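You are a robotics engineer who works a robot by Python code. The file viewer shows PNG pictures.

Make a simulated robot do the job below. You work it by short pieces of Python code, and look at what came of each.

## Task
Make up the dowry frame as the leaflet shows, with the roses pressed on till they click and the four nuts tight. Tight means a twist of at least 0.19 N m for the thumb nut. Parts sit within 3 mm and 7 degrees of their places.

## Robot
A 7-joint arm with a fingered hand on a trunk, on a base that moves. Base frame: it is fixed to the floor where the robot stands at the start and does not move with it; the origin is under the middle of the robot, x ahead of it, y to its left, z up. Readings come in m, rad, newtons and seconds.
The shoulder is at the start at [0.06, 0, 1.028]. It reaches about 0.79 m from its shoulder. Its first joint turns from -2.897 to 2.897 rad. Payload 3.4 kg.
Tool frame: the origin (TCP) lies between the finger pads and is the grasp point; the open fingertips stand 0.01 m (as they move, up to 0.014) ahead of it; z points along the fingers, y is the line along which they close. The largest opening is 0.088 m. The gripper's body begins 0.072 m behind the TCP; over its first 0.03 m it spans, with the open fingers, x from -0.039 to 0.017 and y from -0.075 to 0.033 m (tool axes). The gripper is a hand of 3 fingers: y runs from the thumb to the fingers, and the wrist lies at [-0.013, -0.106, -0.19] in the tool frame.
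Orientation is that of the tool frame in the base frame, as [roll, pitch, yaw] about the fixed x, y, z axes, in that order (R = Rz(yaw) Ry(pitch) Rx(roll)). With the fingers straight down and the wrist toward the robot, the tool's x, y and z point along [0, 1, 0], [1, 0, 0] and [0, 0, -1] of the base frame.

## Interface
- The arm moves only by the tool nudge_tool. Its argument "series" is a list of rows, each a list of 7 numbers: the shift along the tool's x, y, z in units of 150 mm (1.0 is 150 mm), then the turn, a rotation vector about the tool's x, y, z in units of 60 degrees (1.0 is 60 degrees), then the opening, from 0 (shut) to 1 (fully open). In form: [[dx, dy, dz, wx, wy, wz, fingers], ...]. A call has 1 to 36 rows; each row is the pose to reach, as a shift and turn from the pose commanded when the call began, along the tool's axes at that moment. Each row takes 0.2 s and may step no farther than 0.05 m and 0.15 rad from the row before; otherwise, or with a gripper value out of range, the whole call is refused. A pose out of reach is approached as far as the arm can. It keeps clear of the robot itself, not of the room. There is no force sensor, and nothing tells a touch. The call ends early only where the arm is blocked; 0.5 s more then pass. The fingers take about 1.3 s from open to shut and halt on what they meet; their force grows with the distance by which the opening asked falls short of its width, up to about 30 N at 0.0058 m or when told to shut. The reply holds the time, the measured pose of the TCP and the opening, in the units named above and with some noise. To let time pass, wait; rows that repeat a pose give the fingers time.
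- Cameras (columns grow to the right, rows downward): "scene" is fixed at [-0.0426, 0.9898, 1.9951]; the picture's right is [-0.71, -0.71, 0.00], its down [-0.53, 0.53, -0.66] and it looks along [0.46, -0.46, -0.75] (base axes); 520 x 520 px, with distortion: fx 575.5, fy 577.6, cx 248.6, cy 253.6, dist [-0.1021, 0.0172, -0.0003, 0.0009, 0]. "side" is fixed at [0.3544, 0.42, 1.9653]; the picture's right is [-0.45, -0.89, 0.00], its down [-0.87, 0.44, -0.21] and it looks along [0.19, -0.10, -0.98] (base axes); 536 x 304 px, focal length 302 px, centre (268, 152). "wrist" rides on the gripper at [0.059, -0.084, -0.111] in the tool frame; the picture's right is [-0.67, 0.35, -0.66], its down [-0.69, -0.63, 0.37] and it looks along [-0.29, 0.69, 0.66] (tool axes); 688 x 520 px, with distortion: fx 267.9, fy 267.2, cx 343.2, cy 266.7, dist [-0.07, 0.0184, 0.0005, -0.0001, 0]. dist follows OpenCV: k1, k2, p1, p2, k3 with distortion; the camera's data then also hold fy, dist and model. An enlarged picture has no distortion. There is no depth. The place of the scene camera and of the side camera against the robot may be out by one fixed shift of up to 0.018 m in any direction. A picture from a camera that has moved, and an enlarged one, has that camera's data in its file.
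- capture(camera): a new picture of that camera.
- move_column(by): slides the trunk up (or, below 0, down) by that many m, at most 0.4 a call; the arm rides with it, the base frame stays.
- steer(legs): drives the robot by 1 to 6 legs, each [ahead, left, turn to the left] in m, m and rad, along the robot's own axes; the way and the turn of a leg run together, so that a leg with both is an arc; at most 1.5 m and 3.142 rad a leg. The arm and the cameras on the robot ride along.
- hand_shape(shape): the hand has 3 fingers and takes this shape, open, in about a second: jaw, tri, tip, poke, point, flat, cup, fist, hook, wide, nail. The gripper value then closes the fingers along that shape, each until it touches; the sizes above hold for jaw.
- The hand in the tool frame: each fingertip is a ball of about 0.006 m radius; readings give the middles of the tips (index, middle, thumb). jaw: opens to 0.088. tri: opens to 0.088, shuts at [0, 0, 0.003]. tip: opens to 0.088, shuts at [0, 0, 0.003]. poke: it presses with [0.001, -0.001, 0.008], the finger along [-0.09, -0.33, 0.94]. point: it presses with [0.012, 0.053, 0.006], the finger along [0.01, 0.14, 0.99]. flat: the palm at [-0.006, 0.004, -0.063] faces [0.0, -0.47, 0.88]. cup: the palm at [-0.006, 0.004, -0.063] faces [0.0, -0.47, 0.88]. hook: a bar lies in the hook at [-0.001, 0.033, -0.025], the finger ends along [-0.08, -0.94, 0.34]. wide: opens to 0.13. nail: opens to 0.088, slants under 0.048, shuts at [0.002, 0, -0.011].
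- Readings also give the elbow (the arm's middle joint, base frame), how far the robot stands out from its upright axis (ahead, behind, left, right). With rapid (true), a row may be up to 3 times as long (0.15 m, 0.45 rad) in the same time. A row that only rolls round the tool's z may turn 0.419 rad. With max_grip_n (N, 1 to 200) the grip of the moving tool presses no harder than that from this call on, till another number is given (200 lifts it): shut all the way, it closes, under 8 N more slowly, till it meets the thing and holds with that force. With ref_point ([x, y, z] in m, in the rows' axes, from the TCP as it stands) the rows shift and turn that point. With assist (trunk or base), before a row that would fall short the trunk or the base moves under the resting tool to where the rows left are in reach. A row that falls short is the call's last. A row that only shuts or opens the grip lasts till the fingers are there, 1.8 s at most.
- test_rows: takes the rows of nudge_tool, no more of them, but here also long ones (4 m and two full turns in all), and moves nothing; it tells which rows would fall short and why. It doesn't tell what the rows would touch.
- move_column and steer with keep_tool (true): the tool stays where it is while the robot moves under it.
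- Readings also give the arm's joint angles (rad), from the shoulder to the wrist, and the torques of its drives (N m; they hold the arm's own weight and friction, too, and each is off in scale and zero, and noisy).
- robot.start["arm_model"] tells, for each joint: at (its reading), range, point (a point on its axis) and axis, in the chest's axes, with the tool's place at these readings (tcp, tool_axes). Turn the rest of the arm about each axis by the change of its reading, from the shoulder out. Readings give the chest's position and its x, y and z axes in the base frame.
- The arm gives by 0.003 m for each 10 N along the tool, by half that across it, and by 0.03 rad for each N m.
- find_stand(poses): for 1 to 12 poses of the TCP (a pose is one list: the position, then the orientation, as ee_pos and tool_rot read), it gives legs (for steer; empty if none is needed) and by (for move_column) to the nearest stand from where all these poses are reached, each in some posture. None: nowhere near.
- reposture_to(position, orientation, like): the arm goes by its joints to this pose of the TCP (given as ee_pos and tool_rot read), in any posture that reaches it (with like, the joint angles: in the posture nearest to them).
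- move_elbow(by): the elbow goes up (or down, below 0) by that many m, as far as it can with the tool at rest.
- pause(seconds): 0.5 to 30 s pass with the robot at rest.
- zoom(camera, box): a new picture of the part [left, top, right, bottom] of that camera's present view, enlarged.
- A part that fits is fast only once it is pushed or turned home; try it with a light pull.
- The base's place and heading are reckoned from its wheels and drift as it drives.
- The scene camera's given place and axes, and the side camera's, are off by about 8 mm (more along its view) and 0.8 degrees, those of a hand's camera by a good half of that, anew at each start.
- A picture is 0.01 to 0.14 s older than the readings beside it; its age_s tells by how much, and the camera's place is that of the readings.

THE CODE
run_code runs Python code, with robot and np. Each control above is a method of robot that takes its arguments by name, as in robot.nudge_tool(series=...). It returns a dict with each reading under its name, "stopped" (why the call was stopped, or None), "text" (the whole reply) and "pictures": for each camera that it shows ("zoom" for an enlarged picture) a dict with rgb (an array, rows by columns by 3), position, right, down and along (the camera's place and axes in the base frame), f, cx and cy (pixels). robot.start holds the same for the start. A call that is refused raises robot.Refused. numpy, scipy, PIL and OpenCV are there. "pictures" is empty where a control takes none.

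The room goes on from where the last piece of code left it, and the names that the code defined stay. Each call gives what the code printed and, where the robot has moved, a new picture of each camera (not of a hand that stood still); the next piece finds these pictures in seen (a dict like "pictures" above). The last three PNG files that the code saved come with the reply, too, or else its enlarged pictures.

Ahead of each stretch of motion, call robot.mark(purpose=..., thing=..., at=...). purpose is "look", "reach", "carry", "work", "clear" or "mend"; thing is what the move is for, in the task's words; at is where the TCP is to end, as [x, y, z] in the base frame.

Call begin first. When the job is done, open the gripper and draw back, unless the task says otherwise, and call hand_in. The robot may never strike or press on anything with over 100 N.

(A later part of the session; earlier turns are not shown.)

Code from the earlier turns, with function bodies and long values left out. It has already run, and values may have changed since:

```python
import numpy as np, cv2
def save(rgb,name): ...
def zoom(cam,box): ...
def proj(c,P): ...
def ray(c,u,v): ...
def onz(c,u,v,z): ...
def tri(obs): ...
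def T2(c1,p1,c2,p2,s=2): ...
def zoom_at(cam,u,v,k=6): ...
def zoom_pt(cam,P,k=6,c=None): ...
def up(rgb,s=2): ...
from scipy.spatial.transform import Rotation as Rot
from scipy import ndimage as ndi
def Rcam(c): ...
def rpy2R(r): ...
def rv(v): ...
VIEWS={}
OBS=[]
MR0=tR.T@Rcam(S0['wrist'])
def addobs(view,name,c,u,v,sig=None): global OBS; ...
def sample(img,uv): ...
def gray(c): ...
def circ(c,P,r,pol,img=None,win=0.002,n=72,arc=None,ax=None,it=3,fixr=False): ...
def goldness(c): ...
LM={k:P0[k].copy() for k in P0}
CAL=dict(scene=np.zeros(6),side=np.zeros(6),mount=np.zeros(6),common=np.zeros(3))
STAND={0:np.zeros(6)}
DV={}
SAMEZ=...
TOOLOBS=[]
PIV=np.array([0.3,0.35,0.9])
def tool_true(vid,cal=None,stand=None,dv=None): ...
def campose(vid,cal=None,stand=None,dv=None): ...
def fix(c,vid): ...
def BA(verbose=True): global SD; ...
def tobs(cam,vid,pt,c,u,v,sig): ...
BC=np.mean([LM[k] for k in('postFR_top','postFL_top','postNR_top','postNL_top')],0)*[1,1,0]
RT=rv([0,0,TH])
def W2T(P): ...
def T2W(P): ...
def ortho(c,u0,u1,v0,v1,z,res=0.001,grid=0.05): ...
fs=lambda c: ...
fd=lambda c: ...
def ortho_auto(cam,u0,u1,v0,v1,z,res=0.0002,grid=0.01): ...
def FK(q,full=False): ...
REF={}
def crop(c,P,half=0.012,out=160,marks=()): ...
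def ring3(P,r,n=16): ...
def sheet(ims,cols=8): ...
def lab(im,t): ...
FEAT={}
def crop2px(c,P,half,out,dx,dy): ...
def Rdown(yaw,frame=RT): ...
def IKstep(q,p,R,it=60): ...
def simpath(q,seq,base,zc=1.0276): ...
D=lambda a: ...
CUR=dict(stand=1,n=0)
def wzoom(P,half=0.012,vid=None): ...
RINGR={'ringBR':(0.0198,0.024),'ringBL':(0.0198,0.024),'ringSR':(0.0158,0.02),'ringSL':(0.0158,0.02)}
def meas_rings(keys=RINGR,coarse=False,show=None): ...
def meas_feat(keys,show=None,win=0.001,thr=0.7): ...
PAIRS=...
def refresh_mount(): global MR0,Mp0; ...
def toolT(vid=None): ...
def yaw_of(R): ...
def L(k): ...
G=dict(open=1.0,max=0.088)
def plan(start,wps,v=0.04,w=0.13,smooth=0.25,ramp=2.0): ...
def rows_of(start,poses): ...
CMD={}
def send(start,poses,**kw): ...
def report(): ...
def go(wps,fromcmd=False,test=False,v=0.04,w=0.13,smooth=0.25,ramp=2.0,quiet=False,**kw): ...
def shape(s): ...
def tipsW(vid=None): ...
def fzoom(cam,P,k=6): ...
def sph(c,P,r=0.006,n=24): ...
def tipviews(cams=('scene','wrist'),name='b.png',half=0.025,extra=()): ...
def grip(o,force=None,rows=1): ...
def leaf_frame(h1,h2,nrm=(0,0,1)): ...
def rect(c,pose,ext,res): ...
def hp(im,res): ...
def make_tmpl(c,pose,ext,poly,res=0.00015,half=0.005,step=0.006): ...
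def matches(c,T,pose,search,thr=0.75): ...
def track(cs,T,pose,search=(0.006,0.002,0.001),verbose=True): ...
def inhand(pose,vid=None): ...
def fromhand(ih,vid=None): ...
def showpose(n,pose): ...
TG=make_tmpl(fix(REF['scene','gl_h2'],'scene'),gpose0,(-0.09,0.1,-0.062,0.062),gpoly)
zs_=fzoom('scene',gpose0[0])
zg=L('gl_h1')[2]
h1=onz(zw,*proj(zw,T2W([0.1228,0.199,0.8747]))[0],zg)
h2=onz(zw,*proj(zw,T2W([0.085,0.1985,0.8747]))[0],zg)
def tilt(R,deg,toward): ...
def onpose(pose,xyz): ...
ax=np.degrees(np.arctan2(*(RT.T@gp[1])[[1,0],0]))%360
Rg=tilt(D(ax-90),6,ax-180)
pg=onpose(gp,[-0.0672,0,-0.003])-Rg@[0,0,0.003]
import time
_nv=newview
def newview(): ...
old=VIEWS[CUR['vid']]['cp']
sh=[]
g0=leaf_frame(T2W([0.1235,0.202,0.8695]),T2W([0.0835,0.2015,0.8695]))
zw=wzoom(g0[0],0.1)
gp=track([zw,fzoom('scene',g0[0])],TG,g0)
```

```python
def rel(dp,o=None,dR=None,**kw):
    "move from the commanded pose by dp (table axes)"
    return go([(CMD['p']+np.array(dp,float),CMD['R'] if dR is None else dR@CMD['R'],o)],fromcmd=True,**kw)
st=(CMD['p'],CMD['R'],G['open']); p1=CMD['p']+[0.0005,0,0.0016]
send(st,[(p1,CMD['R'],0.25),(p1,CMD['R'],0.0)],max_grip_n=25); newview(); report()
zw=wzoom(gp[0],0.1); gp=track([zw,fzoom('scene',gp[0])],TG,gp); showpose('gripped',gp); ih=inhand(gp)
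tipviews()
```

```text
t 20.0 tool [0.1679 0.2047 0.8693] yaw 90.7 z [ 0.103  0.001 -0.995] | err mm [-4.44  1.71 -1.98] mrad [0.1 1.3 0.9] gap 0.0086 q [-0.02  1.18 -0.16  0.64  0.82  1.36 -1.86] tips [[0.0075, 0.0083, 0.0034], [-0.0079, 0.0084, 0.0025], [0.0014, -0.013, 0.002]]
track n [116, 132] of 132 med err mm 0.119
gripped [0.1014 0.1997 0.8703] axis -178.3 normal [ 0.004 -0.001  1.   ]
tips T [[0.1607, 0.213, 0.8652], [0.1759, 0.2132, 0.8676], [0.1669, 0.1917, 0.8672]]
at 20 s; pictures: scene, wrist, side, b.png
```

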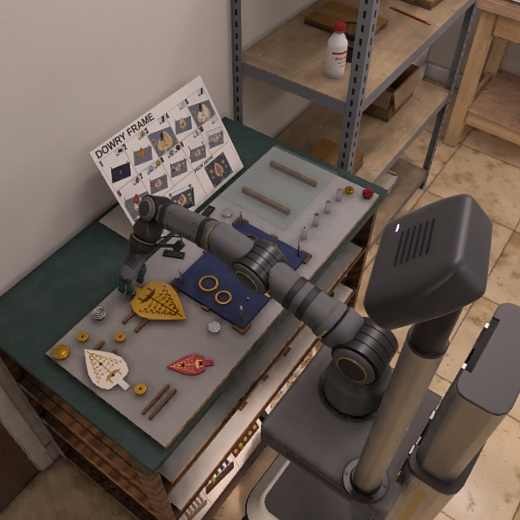

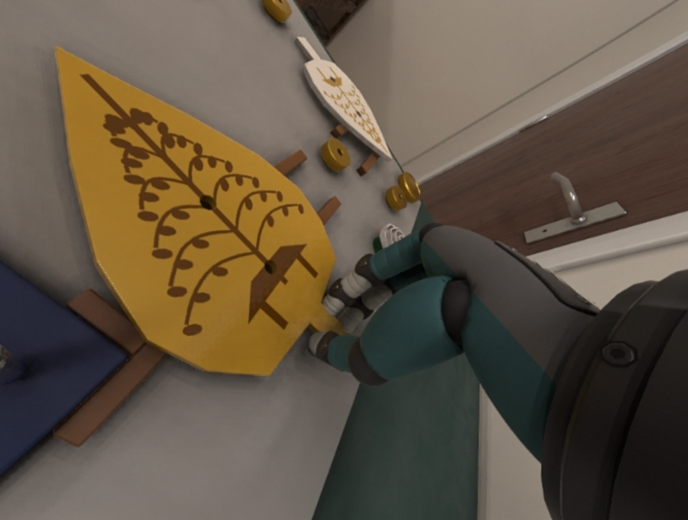

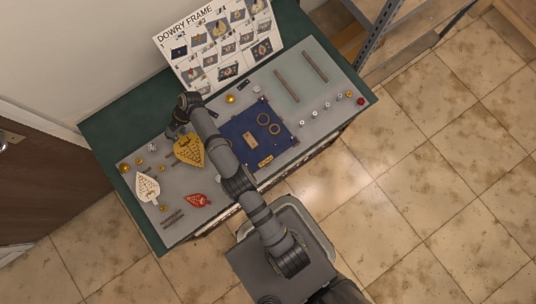

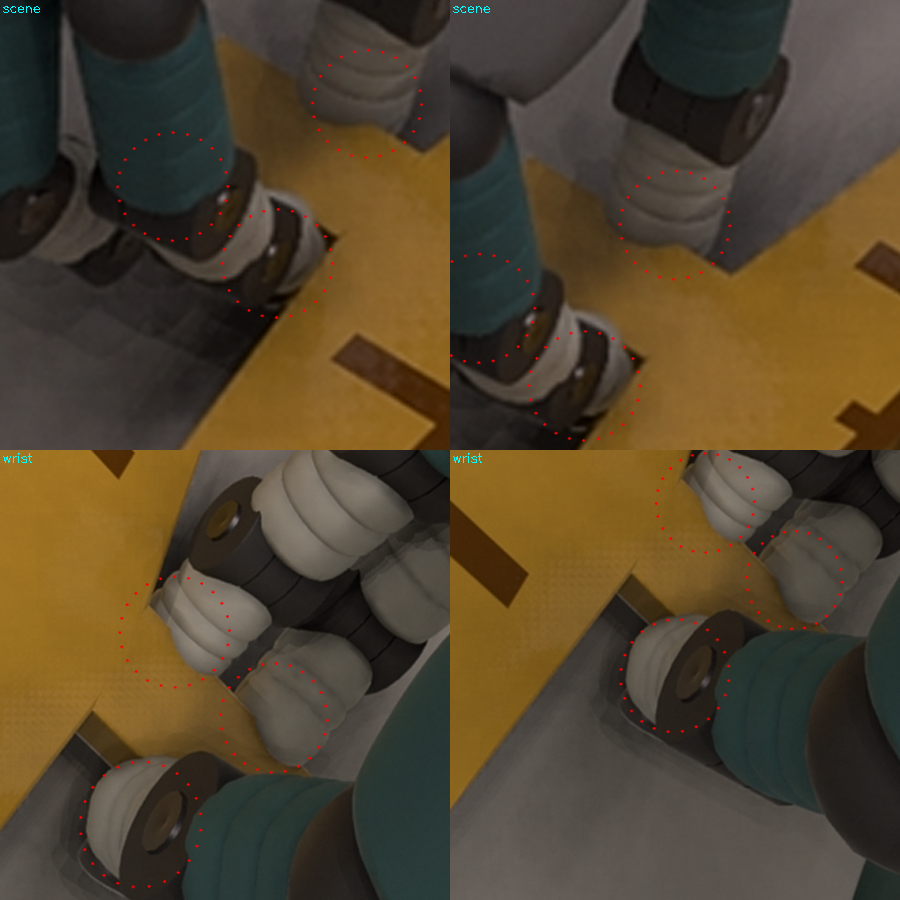

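```python
robot.mark(purpose='carry',thing='gold leaf',at=list(map(float,T2W([-0.068,0.0,0.873]))))
rel([-0.002,0,0.03],v=0.012)
g=fromhand(ih); gp=track([wzoom(g[0],0.1),fzoom('scene',g[0])],TG,g,search=(0.01,0.004,0.002,0.001)); showpose('lifted',gp); ih2=inhand(gp); print((ih2[0]-ih[0]).round(4),Rot.from_matrix(ih2[1]@ih[1].T).as_rotvec().round(3))
save(up(fzoom('scene',g[0])['rgb']),'a.png')
```

```text
t 21.3 tool [0.1663 0.2026 0.8981] yaw 90.75 z [ 0.105  0.    -0.994] | err mm [-4.02 -0.41 -3.18] mrad [-1.1 -0.2  1.9] gap 0.0069 q [-0.02  1.12 -0.16  0.63  0.81  1.41 -1.82] tips [[0.0044, 0.0074, 0.0027], [-0.0081, 0.0088, 0.0034], [0.0001, -0.0114, 0.0019]]
track n [132, 132] of 132 med err mm 0.136
lifted [0.1004 0.2006 0.8873] axis -179.9 normal [-0.163  0.044  0.986]
[0.0006 0.003  0.0118] [ 0.046 -0.167  0.028]
at 21 s; pictures: scene, wrist, side, a.png
```

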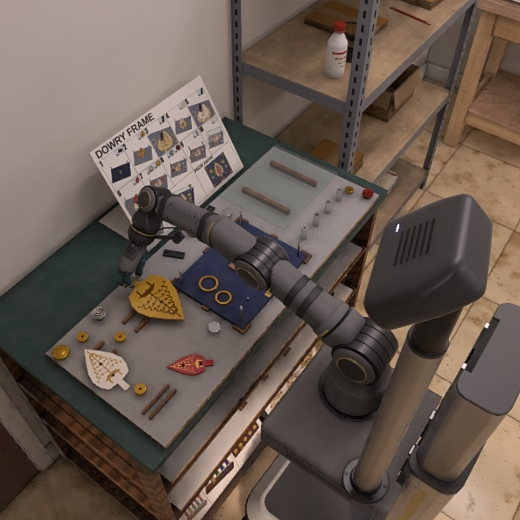

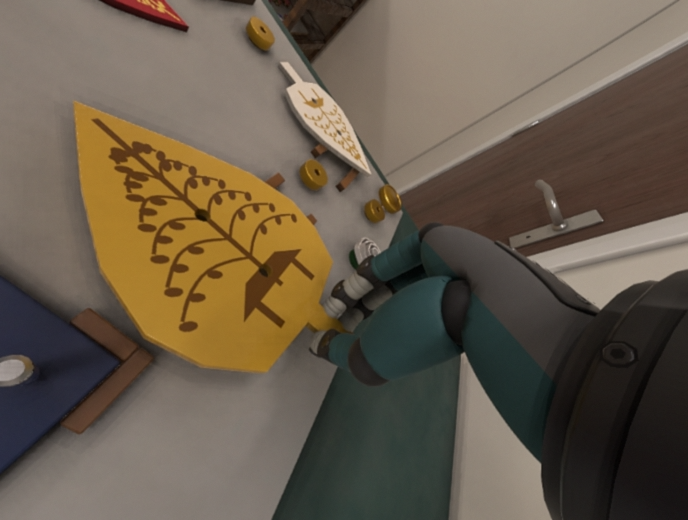

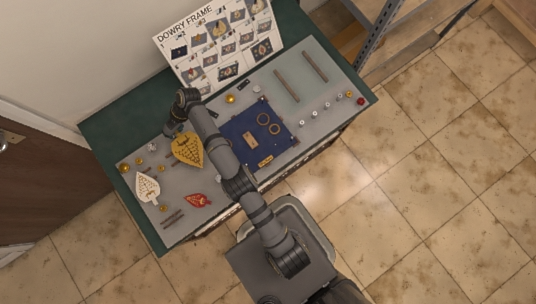

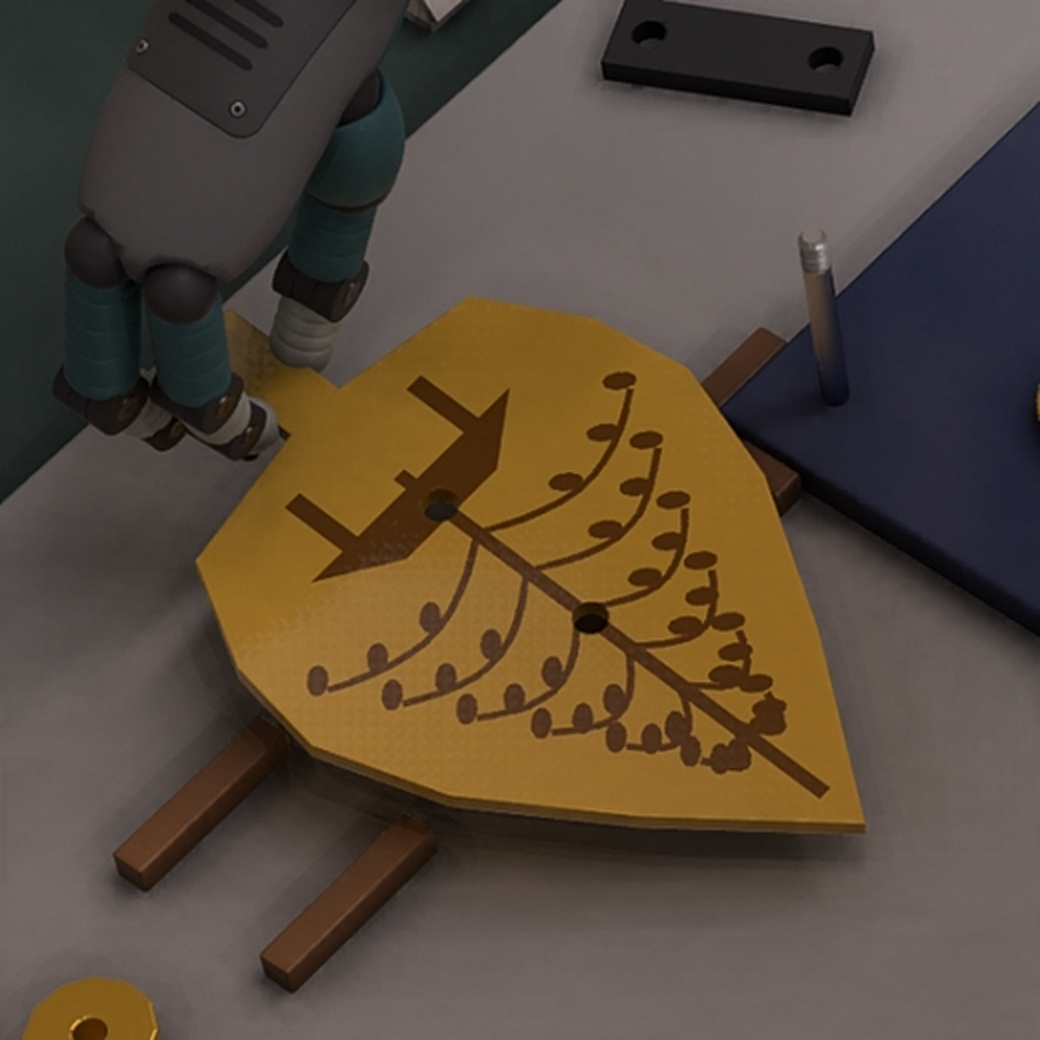

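```python
def tool_for(ih,pT,RTo):
    R=RTo@ih[1].T; return np.array(pT,float)-R@ih[0],R
def Rz(d): return rv([0,0,np.radians(d)])
def pins():
    a,b=L('pinN_top'),L('pinF_top'); return (a+b)/2,np.degrees(np.arctan2(b[1]-a[1],b[0]-a[0]))
pm,pa=pins(); print(pm,pa)
ih=ih2
p1,R1=tool_for(ih,[0.09,0.2,0.965],Rz(178)); p2,R2=tool_for(ih,[0.05,0.15,0.985],Rz(90)); p3,R3=tool_for(ih,[pm[0],pm[1],0.975],Rz(8)); p4,R4=tool_for(ih,[pm[0],pm[1],0.95],Rz(pa))
wp=[(p1,R1,None),(p2,R2,None),(p3,R3,None),(p4,R4,None)]
print(p1,p2,p3,p4,R4.round(2))
ps=go(wp,test=True,w=0.12);
```

```text
[-0.00441052 -0.00162167  0.90127626] 0.022598208551057482
[0.15681075 0.19963204 0.96498593] [0.05196392 0.08321711 0.98498593] [-0.07027016 -0.01286086  0.97498593] [-0.07119264 -0.00361193  0.94998593] [[ 1.    0.01  0.06]
 [ 0.01 -1.   -0.04]
 [ 0.06  0.05 -1.  ]]
29 would fall short: row 2 (row 2: the arm is stretched; short by 0.019 m and 0.052 rad; another posture of the arm reaches the last pose; with assist the robot looks for a place from which the rows are in reach)
fingertips at the last pose, as now bent (base frame): [[0.568, 0.343, 0.948], [0.556, 0.339, 0.948], [0.56, 0.362, 0.948]]
at 21 s; pictures: scene, wrist, side
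```

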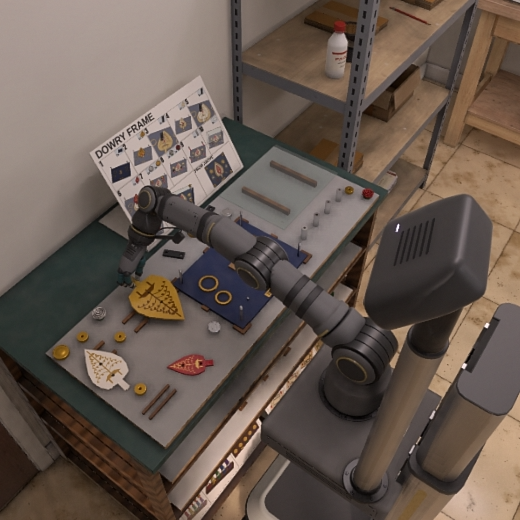

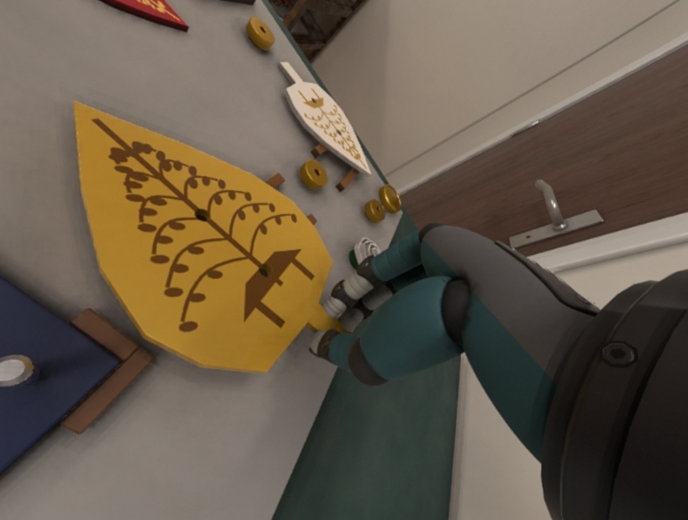

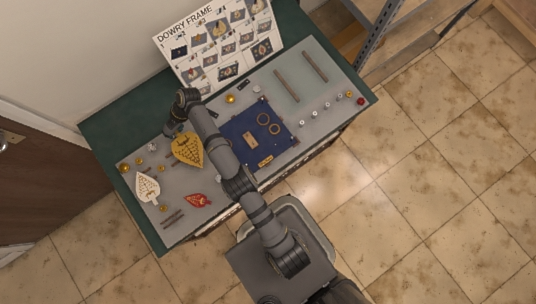

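```python
p1,R1=tool_for(ih,[0.035,0.21,0.955],rv([0,np.radians(-3),0])@Rz(175)); p2,R2=tool_for(ih,[0.02,0.16,0.985],Rz(90))
wp=[(p1,R1,None),(p2,R2,None),(p3,R3,None),(p4,R4,None)]
def go_checked(wp,fromcmd=False,**kw):
    pk={k:kw[k] for k in('v','w','smooth','ramp') if k in kw}
    st=(CMD['p'],CMD['R'],G['open']) if fromcmd else (*toolT(),G['open'])
    ps=plan(st,wp,**pk); idx=np.unique(np.linspace(0,len(ps)-1,min(36,len(ps))).round().astype(int))
    t=robot.test_rows(series=rows_of(st,[ps[i] for i in idx]))
    if 'every row is in reach' not in t['text']: raise RuntimeError(t['text'])
    return go(wp,fromcmd=fromcmd,**kw)
go_checked(wp,w=0.12)
BOARD=['pinN_top','pinF_top','studL','studR','postFL_top','postFR_top','postNL_top','postNR_top']
sh=[]; meas_rings(show=sh); meas_feat(BOARD+['t1','t2','sp1a','sp1b','sp2a','sp2b'],sh,win=0.0008); BA(); report(); save(sheet(sh),'a.png')
g=fromhand(ih); gp=track([wzoom(g[0],0.1)],TG,g,search=(0.01,0.004,0.002,0.001)); showpose('hover',gp); ih2=inhand(gp); print((ih2[0]-ih[0]).round(4),Rot.from_matrix(ih2[1]@ih[1].T).as_rotvec().round(3))
```

```text
t 27.6 tool [-0.071  -0.0035  0.95  ] yaw -89.09 z [ 0.06  -0.046 -0.997] | err mm [0.23 0.09 0.04] mrad [-2.  -1.1  4. ] gap 0.0059 q [ 0.18 -0.01  0.15  2.2  -0.84  1.03  2.01] tips [[0.0063, 0.0077, 0.0024], [-0.0078, 0.0084, 0.0027], [0.0002, -0.0124, 0.0014]]
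cost 46.6 n 143
scene [ 4.9 -4.  -1.6  5.2 -0.7  5.1] sd [4.2 4.  3.9 0.9 1.3 3.1]
side [-6.2  3.9 -1.7  3.6  1.4 -7.1] sd [4.  4.  3.9 1.5 2.1 3.1]
mount [ 2.1  3.3 -2.7 -3.  -1.3 -1.8] sd [0.3 0.3 1.1 1.2 1.  2.8]
common [-3.  -0.2 -7.4] sd [4.5 4.3 4.2]
stand 1 [-0.6 -3.1  0.1 -0.7 -0.1 -5. ] sd [1.5 1.4 0.5 0.7 0.8 1.9]
  outlier w12 pinN_top [1.61 1.36]
t 27.6 tool [-0.0676 -0.0031  0.9508] yaw -89.02 z [ 0.061 -0.048 -0.997] | err mm [3.61 0.51 0.86] mrad [-3.8 -1.9  5.3] gap 0.0059 q [ 0.18 -0.01  0.15  2.2  -0.84  1.03  2.01] tips [[0.0063, 0.0077, 0.0024], [-0.0078, 0.0084, 0.0027], [0.0002, -0.0124, 0.0014]]
track n [132] of 132 med err mm 0.009
hover [-1.000e-04 -1.600e-03  9.397e-01] axis -0.89 normal [0.153 0.005 0.988]
[0.     0.0003 0.0114] [-0.001 -0.156  0.013]
at 28 s; pictures: scene, wrist, side, a.png
```

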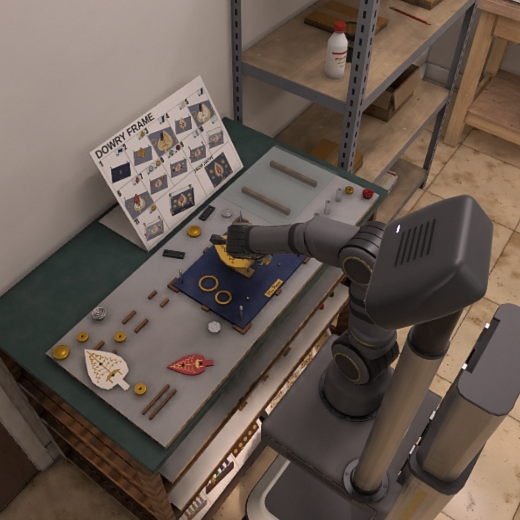

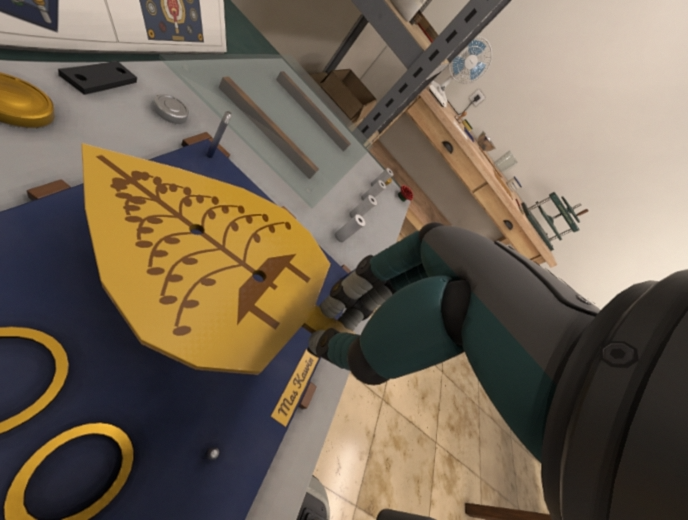

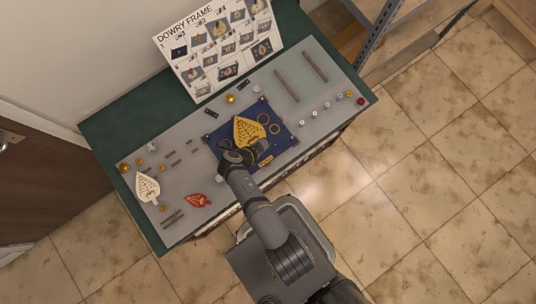

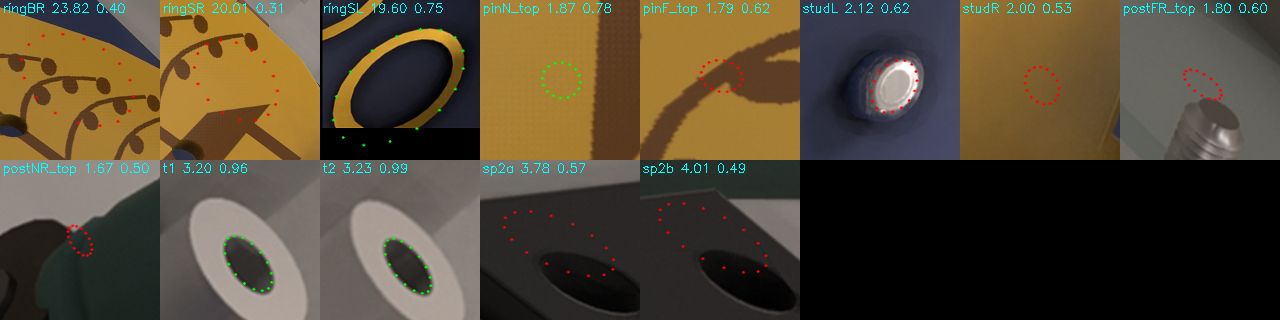

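```python
OBS=[o for o in OBS if not(o[0]=='w12' and o[1] in('pinN_top','ringSL'))]
VIEWS['w0'].update(q=np.array(robot.start['joint angles']),tq=np.array(robot.start['joint torques']))
def basis(q,tR):
    "6 x 21: tool pose error per small rotation of each joint about its own axis and two cross axes"
    p,R,J=FK(q,True); Rb=tR@R.T; B=[]
    for i,(o,a) in enumerate(J):
        B.append(np.r_[Rb@np.cross(a,p-o),Rb@a])
    for i,(o,a) in enumerate(J):
        if i in(0,): ref=np.array([1.,0,0])
        else: ref=J[i-1][1]
        b=np.cross(a,ref); b/=np.linalg.norm(b); B.append(np.r_[Rb@np.cross(b,p-o),Rb@b])
    for d in (J[3][0]-J[1][0],J[5][0]-J[3][0],p-J[5][0]): B.append(np.r_[Rb@d,0,0,0])
    # sag: joint deflection in proportion to a nominal gravity torque
    pts_m=[((J[1][0]+J[3][0])/2,1.5,1),((J[3][0]+J[5][0])/2,1.2,3),((J[5][0]+p)/2,1.2,6)]
    for i in(1,2,3,5):
        o,a=J[i]; t=sum(a@np.cross(c-o,[0,0,-9.81*m]) for c,m,j in pts_m if j>=i); B.append(t*np.r_[Rb@np.cross(a,p-o),Rb@a])
    return np.array(B).T
KSIG=np.r_[[0.004]*7,[0.0015]*7,[0.002]*3,[0.0005,0.001,0.001,0.003]]
CAL['kin']=np.zeros(21)
def tool_true(vid,cal=None,stand=None,dv=None):
    V=VIEWS[vid]; s=(stand or STAND)[V['stand']]
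    if 'B' not in V: V['B']=basis(V['q'],V['tR'])
    d=(dv if dv is not None else DV).get(vid,np.zeros(6))+V['B']@(cal or CAL)['kin']
    Rs=rv(s[3:]); return PIV+Rs@(V['tp']+d[:3]-PIV)+s[:3], Rs@rv(d[3:])@V['tR']
SIG_T,SIG_R=0.0005,0.0015
def BA(verbose=True):
    cnt={}
    for o in OBS: cnt[o[1]]=cnt.get(o[1],0)+1
    names=sorted(n for n in cnt if cnt[n]>=2)
    obs=[o for o in OBS if cnt[o[1]]>=2]; wv=sorted({o[0] for o in obs if VIEWS[o[0]]['kind']=='wrist'}|{t[1] for t in TOOLOBS}); st=sorted(s for s in STAND if s!=0)
    x0=np.concatenate([CAL['scene'],CAL['side'],CAL['mount'],CAL['common'],CAL['kin']]+[STAND[s] for s in st]+[DV.get(v,np.zeros(6)) for v in wv]+[LM[n] for n in names])
    ni={n:i for i,n in enumerate(names)}; vs=sorted({o[0] for o in obs}); vi={v:i for i,v in enumerate(vs)}
    oi=np.array([ni[o[1]] for o in obs]); ov=np.array([vi[o[0]] for o in obs]); oxy=np.array([o[2:4] for o in obs]); osg=np.array([o[4] for o in obs])
    i_dv=42+6*len(st); i_L=i_dv+6*len(wv)
    def unpack(x):
        cal=dict(scene=x[:6],side=x[6:12],mount=x[12:18],common=x[18:21],kin=x[21:42]); i=42; stand={0:np.zeros(6)}
        for s in st: stand[s]=x[i:i+6]; i+=6
        dv={}
        for v in wv: dv[v]=x[i:i+6]; i+=6
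        return cal,stand,dv,x[i:].reshape(-1,3)
    def res_o(x):
        cal,stand,dv,L_=unpack(x); cp=[campose(v,cal,stand,dv) for v in vs]
        Pc=np.array([c[0] for c in cp]);Rc=np.array([c[1] for c in cp])
        q=np.einsum('nji,nj->ni',Rc[ov],L_[oi]-Pc[ov]); return (q[:,:2]/q[:,2:]-oxy)/osg[:,None],q[:,2]*osg
    def res_t(x):
        cal,stand,dv,L_=unpack(x); r=[]
        for cam,v,pt,x_,y_,sg in TOOLOBS:
            p,R=tool_true(v,cal,stand,dv); pc,Rc_=campose(cam if cam!='wrist' else v,cal,stand,dv); q=Rc_.T@(p+R@pt-pc); r.append((q[:2]/q[2]-[x_,y_])/sg)
        return np.concatenate(r)
    sig=np.concatenate([[.006]*3,[.01]*3,[.006]*3,[.01]*3,[.003]*3,[.006]*3,[.009]*3,KSIG]+[[.03,.03,.0007,.001,.001,.03]]*len(st)+[[SIG_T]*3+[SIG_R]*3]*len(wv)+[[1e3]*3]*len(names))
    n=len(x0); Z=[]
    for g in SAMEZ:
        id_=[i_L+3*ni[k]+2 for k in g if k in ni]
        for j in id_ if len(id_)>1 else []:
            row=np.zeros(n); row[id_]=-1/len(id_); row[j]+=1; Z.append(row/0.0002)
    Z=np.array(Z); x=x0.copy(); h=1e-6; wi={v:i for i,v in enumerate(wv)}; ar=np.arange(len(obs))
    isw=np.array([o[0] in wi for o in obs]); ow=np.array([wi.get(o[0],0) for o in obs])
    for it in range(8):
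        e,sc=res_o(x); rt=res_t(x); J=np.zeros((len(obs),2,n)); Jt=np.zeros((len(rt),n))
        for j in range(i_dv):
            y=x.copy();y[j]+=h; J[:,:,j]=(res_o(y)[0]-e)/h; Jt[:,j]=(res_t(y)-rt)/h
        for j in range(6):
            y=x.copy();y[i_dv+j:i_L:6]+=h; d=(res_o(y)[0]-e)/h; J[ar[isw],:,(i_dv+6*ow+j)[isw]]=d[isw]; dt=(res_t(y)-rt)/h
            for m,t in enumerate(TOOLOBS): Jt[2*m:2*m+2,i_dv+6*wi[t[1]]+j]=dt[2*m:2*m+2]
        for j in range(3):
            y=x.copy();y[i_L+j::3]+=h; J[ar,:,i_L+3*oi+j]=(res_o(y)[0]-e)/h
        m=np.linalg.norm(e,axis=1); w=1/np.sqrt(1+(m/(2.5 if it>1 else 10))**2)
        Jw=(J*w[:,None,None]).reshape(-1,n); ew=(e*w[:,None]).ravel()
        H=Jw.T@Jw+Jt.T@Jt+Z.T@Z+np.diag(1/sig**2); gr=Jw.T@ew+Jt.T@rt+Z.T@(Z@x)+x/sig**2
        dx=-np.linalg.solve(H,gr); x=x+dx
        if it>2 and np.abs(dx).max()<2e-5: break
    cal,stand,dv,L_=unpack(x); CAL.update(cal);STAND.update(stand);DV.update(dv)
    for k in names: LM[k]=L_[ni[k]].copy()
    e,sc=res_o(x)
    if verbose:
        sd=unpack(np.sqrt(np.diag(np.linalg.inv(H))))
        print('chi2 obs',round(np.sum(np.minimum(e**2,9)),1),'prior',round(np.sum((x/sig)**2),1),'n',len(obs))
        print('mount',(CAL['mount']*1000).round(1),'sd',(sd[0]['mount']*1000).round(1)); print('kin/sig',(CAL['kin']/KSIG).round(1))
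        v=CUR['vid']
        if v in dv: print('dv',(dv[v]*1000).round(2),'n',sum(o[0]==v for o in obs))
    for o,ee,s_ in zip(obs,e,sc):
        if np.linalg.norm(ee)>3 and (verbose or o[0]==CUR['vid']): print('  outlier',o[0],o[1],(ee*s_*1000).round(2))
    return names
def meas_feat(keys,show=None,win=0.001,thr=0.7,coarse=0.0):
    vid=CUR['vid']
    for k in keys:
        z=wzoom(LM[k])
        if z is None: continue
        r,pol=FEAT[k]; p0=LM[k].copy(); g=ndi.gaussian_filter(gray(z),1.0)
        def contrast(p): return pol*(np.log(sample(g,proj(z,ring3(p,r-0.0003,24)))+5)-np.log(sample(g,proj(z,ring3(p,r+0.0003,24)))+5))
        if coarse:
            s=np.arange(-coarse,coarse+1e-6,0.0003); p0=p0+max(((np.clip(contrast(p0+[a,b,0]),-0.15,0.15).mean(),a,b,0) for a in s for b in s))[1:]
        p,rr,e,fr=circ(z,p0,r,pol,win=win); ct=np.median(contrast(p))
        ok=fr>thr and abs(rr-r)<0.0004 and ct>0.06
        if ok: addobs(vid,k,z,*proj(z,p)[0],max(0.4,0.00015*z['f']/((p-z['position'])@z['along'])))
        if show is not None: show.append(lab(crop(z,LM[k],0.008,160,[(ring3(p,rr),(0,255,0) if ok else (255,0,0))]),f'{k} {rr*1000:.2f} {fr:.2f}'))
sh=[]; meas_rings(['ringSL','ringBL'],coarse=True,show=sh); meas_feat(['studL','postFR_top','t1','t2','t3','t4','sp2a','sp2b'],sh,win=0.0006,coarse=0.006); BA(); report(); save(sheet(sh),'a.png')
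```

```text
chi2 obs 37.3 prior 22.1 n 147
mount [ 2.   3.5 -2.9 -2.2 -1.6 -2.2] sd [0.4 0.5 1.1 1.6 2.4 4.1]
kin/sig [-0.  -0.8  0.2 -0.5 -0.3  0.1 -0.1  0.  -0.3 -0.6  0.1 -0.3  0.3 -0.3
  0.4 -0.3  0.2  0.6  0.1  0.1  0. ]
dv [ 0.45  0.11  0.34 -0.28  0.02 -0.19] n 8
t 27.6 tool [-0.067  -0.0025  0.9517] yaw -88.98 z [ 0.063 -0.047 -0.997] | err mm [4.16 1.15 1.68] mrad [-3.  -3.7  6.1] gap 0.0059 q [ 0.18 -0.01  0.15  2.2  -0.84  1.03  2.01] tips [[0.0063, 0.0077, 0.0024], [-0.0078, 0.0084, 0.0027], [0.0002, -0.0124, 0.0014]]
at 28 s; pictures: a.png
```

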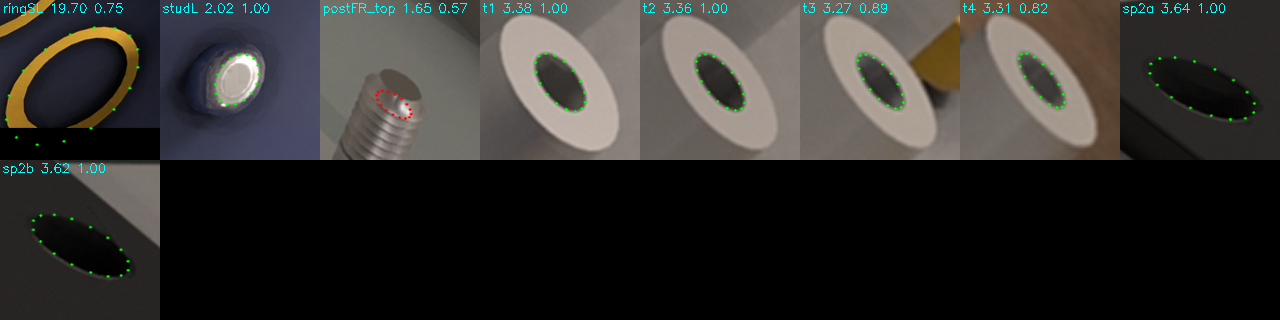

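```python
def sweep(c1,c2,u,v,zs,half=0.008):
    out=[]
    for z in zs:
        A=[hp(ortho(c,u-half,u+half,v-half,v+half,z,0.0002,0),0.0002)[10:-10,10:-10] for c in(c1,c2)]; A=[ndi.gaussian_filter(a,1.5) for a in A]; out.append(np.corrcoef(A[0].ravel(),A[1].ravel())[0,1])
    i=int(np.argmax(out)); return round(zs[i],4),round(out[i],2)
c1=fix(REF['scene','pinN_top'],'scene'); c2=fix(REF['side','studL'],'side'); c3=fix(REF['side','pinN_top'],'side'); zs=np.arange(0.855,0.88,0.0002)
print('label',sweep(fix(REF['scene','studL'],'scene'),c2,-0.1,0.0,zs,0.012))
for u,v in((-0.034,-0.016),(0.029,-0.016)): print('block',sweep(c1,c3,u,v,zs,0.007))
save(np.hstack([ortho(c1,-0.05,0.045,-0.03,0.03,0.872,0.00015,0.01),ortho(c3,-0.05,0.045,-0.03,0.03,0.872,0.00015,0.01)]),'a.png')
for n in BOARD+list(RINGR)+['t1','sp1a','sp2a','rl_h1','nut2']: print(n,L(n).round(4))
g=fromhand(ih2); gw=track([wzoom(g[0],0.1)],TG,g,search=(0.002,0.001)); showpose('wrist',gw); ih=inhand(gw)
sd_=fzoom('side',gw[0]); A,uv=matches(sd_,TG,gw,0.003,0.6); print(len(A),np.median(uv-proj(sd_,gw[0]+A@gw[1].T),0)*0.58,'mm')
```

```text
label (np.float64(0.866), np.float64(0.96))
block (np.float64(0.8714), np.float64(0.98))
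block (np.float64(0.88), np.float64(0.09))
pinN_top [-0.0226 -0.0011  0.901 ]
pinF_top [ 0.0176 -0.0012  0.9009]
studL [-0.0704  0.0648  0.8725]
studR [-0.0704 -0.0672  0.8725]
postFL_top [0.0919 0.1207 0.9186]
postFR_top [ 0.0917 -0.1234  0.9187]
postNL_top [-0.0921  0.1209  0.9187]
postNR_top [-0.0923 -0.1231  0.9186]
ringBR [ 0.0357 -0.0873  0.8706]
ringBL [0.0359 0.0847 0.8707]
ringSR [-0.0204 -0.0992  0.8706]
ringSL [-0.0202  0.0968  0.8706]
t1 [-0.0655 -0.1911  0.8958]
sp1a [0.1926 0.0665 0.8622]
sp2a [ 0.197  -0.0897  0.8622]
rl_h1 [-0.0873  0.266   0.8608]
nut2 [0.1044 0.3258 0.8689]
track n [132] of 132 med err mm 0.009
wrist [ 3.000e-04 -1.000e-03  9.407e-01] axis -0.81 normal [0.151 0.004 0.988]
132 [-0.02420232 -0.11806279] mm
at 28 s; pictures: a.png
```

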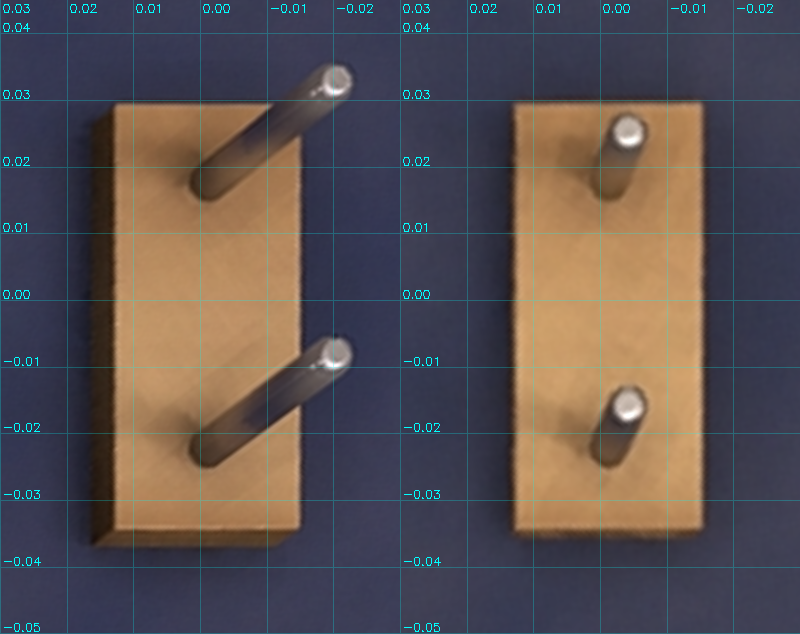

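```python
def Ry(d): return rv([0,np.radians(d),0])
def holes_err(pose,th=0.005):
    out=[]
    for s,k in((-0.02,'pinN_top'),(0.02,'pinF_top')): out.append((onpose(pose,[s,0,-th])-L(k))*1000)
    print('hole bottom - pin top, mm: near',out[0].round(2),'far',out[1].round(2)); return out
def locate(rings=('ringSL','ringBL'),feats=('studL','t1','t2','t3','sp2a','sp2b'),verbose=False,coarse=0.0015):
    sh=[]; meas_rings(rings,show=sh); meas_feat(feats,sh,win=0.0006,coarse=coarse); BA(verbose); report()
    if sh: save(sheet(sh),'a.png')
pm,pa=pins()
p,R=tool_for(ih,[pm[0],pm[1],0.909],Rz(pa)@Ry(-2))
go([(p,R,None)],v=0.02,quiet=True); locate()
g=fromhand(ih); gw=track([wzoom(g[0],0.1)],TG,g,search=(0.006,0.002,0.001)); showpose('wrist',gw); ih=inhand(gw); holes_err(gw)
sd_=fzoom('side',gw[0]); A,uv=matches(sd_,TG,gw,0.003,0.6); print(len(A),np.median(uv-proj(sd_,gw[0]+A@gw[1].T),0)*0.58,'mm'); save(up(sd_['rgb']),'b.png')
```

```text
t 28.9 tool [-0.0715 -0.0027  0.9082] yaw -88.95 z [ 0.245 -0.033 -0.969] | err mm [-0.78  0.62  0.96] mrad [ 9.1  2.6 -1.5] gap 0.0059 q [ 0.2  -0.02  0.15  2.41 -1.07  0.77  2.39] tips [[0.0063, 0.0077, 0.0024], [-0.0078, 0.0084, 0.0027], [0.0002, -0.0124, 0.0014]]
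track n [132] of 132 med err mm 0.008
wrist [-3.300e-03 -6.000e-04  9.095e-01] axis -0.1 normal [-0.02  -0.009  1.   ]
hole bottom - pin top, mm: near [-0.34  0.73  2.27] far [-0.49  0.76  3.14]
132 [-0.10831283  0.00074655] mm
at 29 s; pictures: scene, wrist, side, a.png, b.png
```

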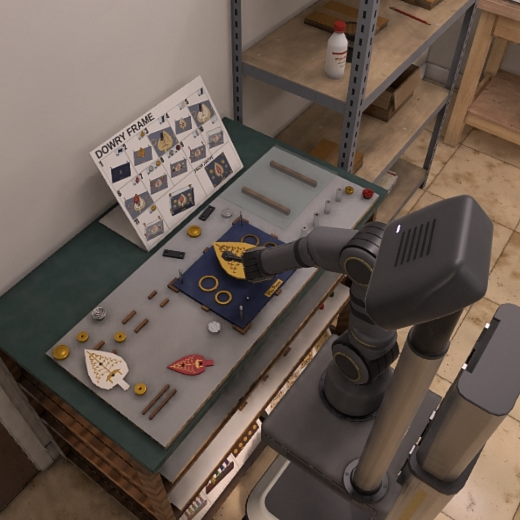

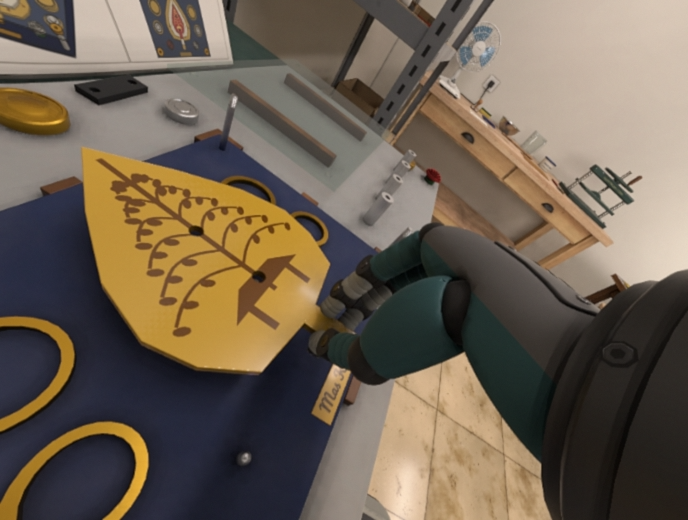

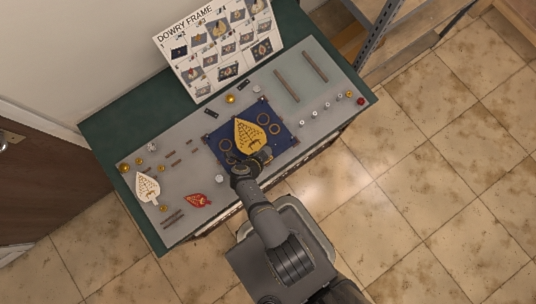

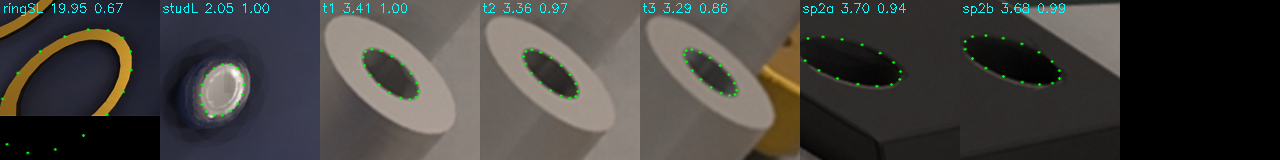

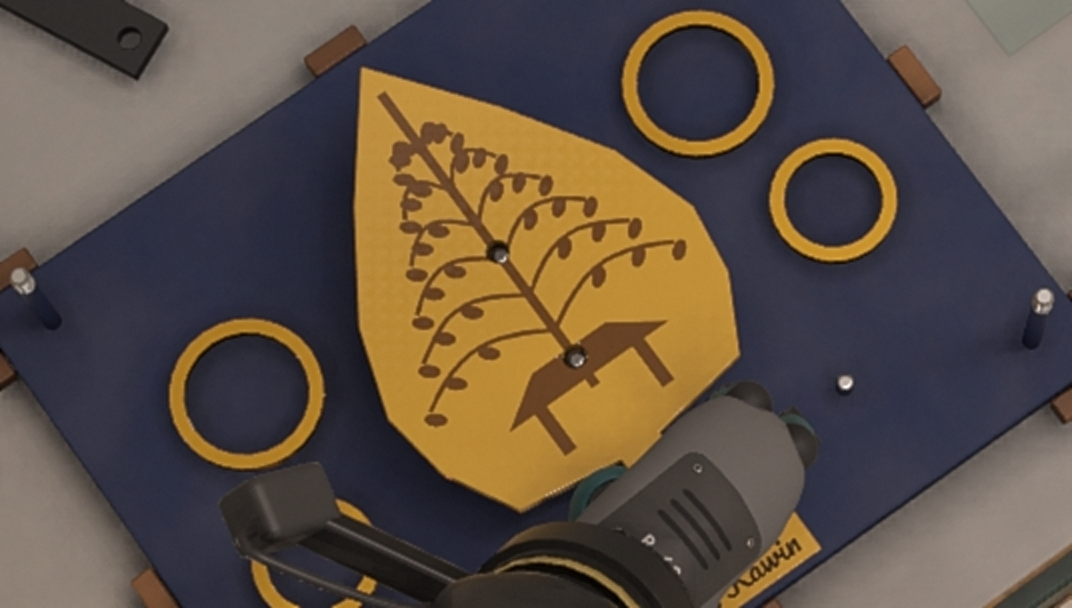

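```python
print(W2T(tipsW()).round(4))
go([(CMD['p']+[0.0004,-0.0007,-0.002],CMD['R'],None),(CMD['p']+[0.0004,-0.0007,-0.031],CMD['R'],None)],fromcmd=True,v=0.007,quiet=True,smooth=0.05); locate()
g=fromhand(ih); gw=track([wzoom(g[0],0.1)],TG,g,search=(0.008,0.002,0.001)); showpose('wrist',gw); ih=inhand(gw); holes_err(gw); print(W2T(tipsW()).round(4))
```

```text
[[-0.0646 -0.0103  0.9077]
 [-0.0782 -0.0114  0.904 ]
 [-0.0712  0.0097  0.9064]]
t 30.7 tool [-0.0708 -0.0032  0.8779] yaw -88.99 z [ 0.249 -0.041 -0.968] | err mm [-0.55  0.86  1.66] mrad [ 0.9 -1.3 -2. ] gap 0.0061 q [ 0.19  0.09  0.14  2.43 -1.21  0.74  2.56] tips [[0.0063, 0.0077, 0.0024], [-0.0078, 0.0084, 0.0027], [0.0002, -0.0124, 0.0014]]
track n [126] of 132 med err mm 0.01
wrist [-2.700e-03 -8.000e-04  8.784e-01] axis 0.06 normal [-0.01   0.001  1.   ]
hole bottom - pin top, mm: near [  0.27   0.19 -28.5 ] far [  0.11   0.35 -28.01]
[[-0.064  -0.0108  0.8775]
 [-0.0776 -0.0119  0.8738]
 [-0.0705  0.0092  0.876 ]]
at 31 s; pictures: scene, wrist, side, a.png
```

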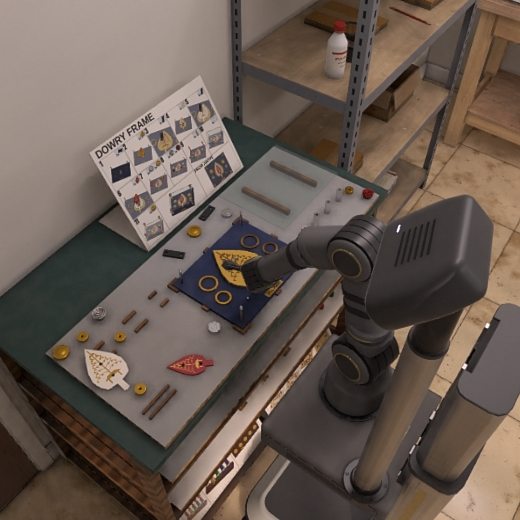

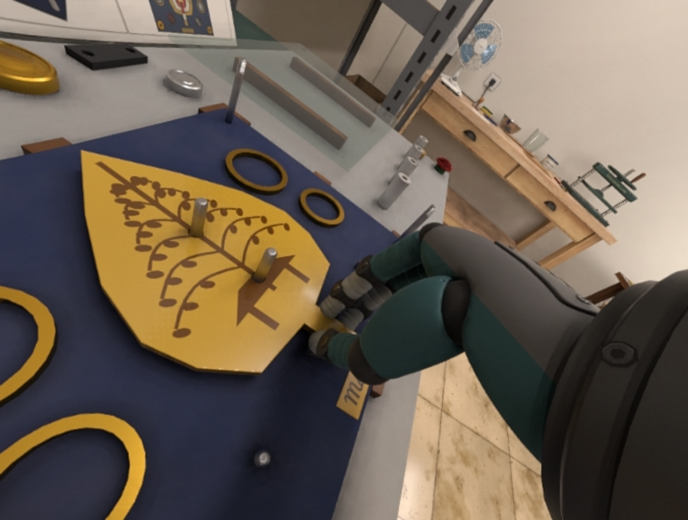

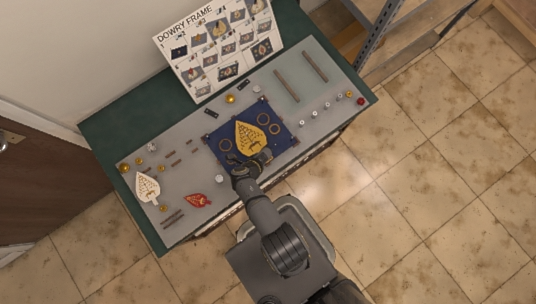

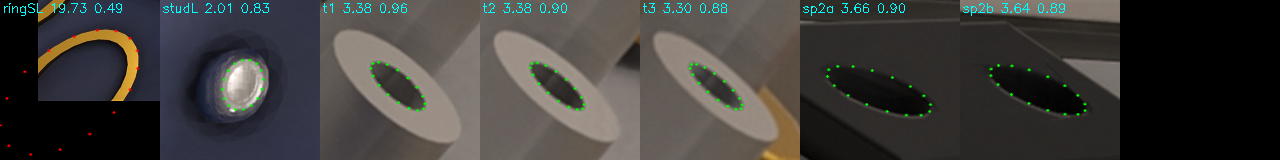

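```python
ims=[]
for k in('sp1a','sp2a'):
    m=(L(k)+L(k[:3]+'b'))/2
    for cam in('scene','side'): ims.append(ortho(fix(REF[cam,k],cam),m[0]-0.04,m[0]+0.04,m[1]-0.04,m[1]+0.04,m[2],0.00016,0.01)[:500,:500])
save(sheet(ims,2),'a.png')
def box_pts(pose,lx,ly,h,n=8):
    out=[]
    for z in(0,-h):
        for a,b in(((-1,-1),(1,-1)),((1,-1),(1,1)),((1,1),(-1,1)),((-1,1),(-1,-1))):
            for s in np.arange(n)/n: out.append(pose[0]+pose[1]@[(a[0]+s*(b[0]-a[0]))*lx/2,(a[1]+s*(b[1]-a[1]))*ly/2,z])
    return np.array(out)
sp2=leaf_frame(LM['sp2a'],LM['sp2b']); z=wzoom(sp2[0],0.035)
save(crop(z,sp2[0],0.045,1000,[(box_pts(sp2,0.056,0.02,0.005),(0,255,0))]),'b.png')
print(L('sp1a'),L('sp1b'),L('sp2a'),L('sp2b'))
```

```text
[0.19203325 0.06643944 0.86302094] [0.15596886 0.04937278 0.86303782] [ 0.19645161 -0.08962165  0.86298299] [ 0.20141722 -0.1289981   0.86310143]
at 31 s; pictures: a.png, b.png
```

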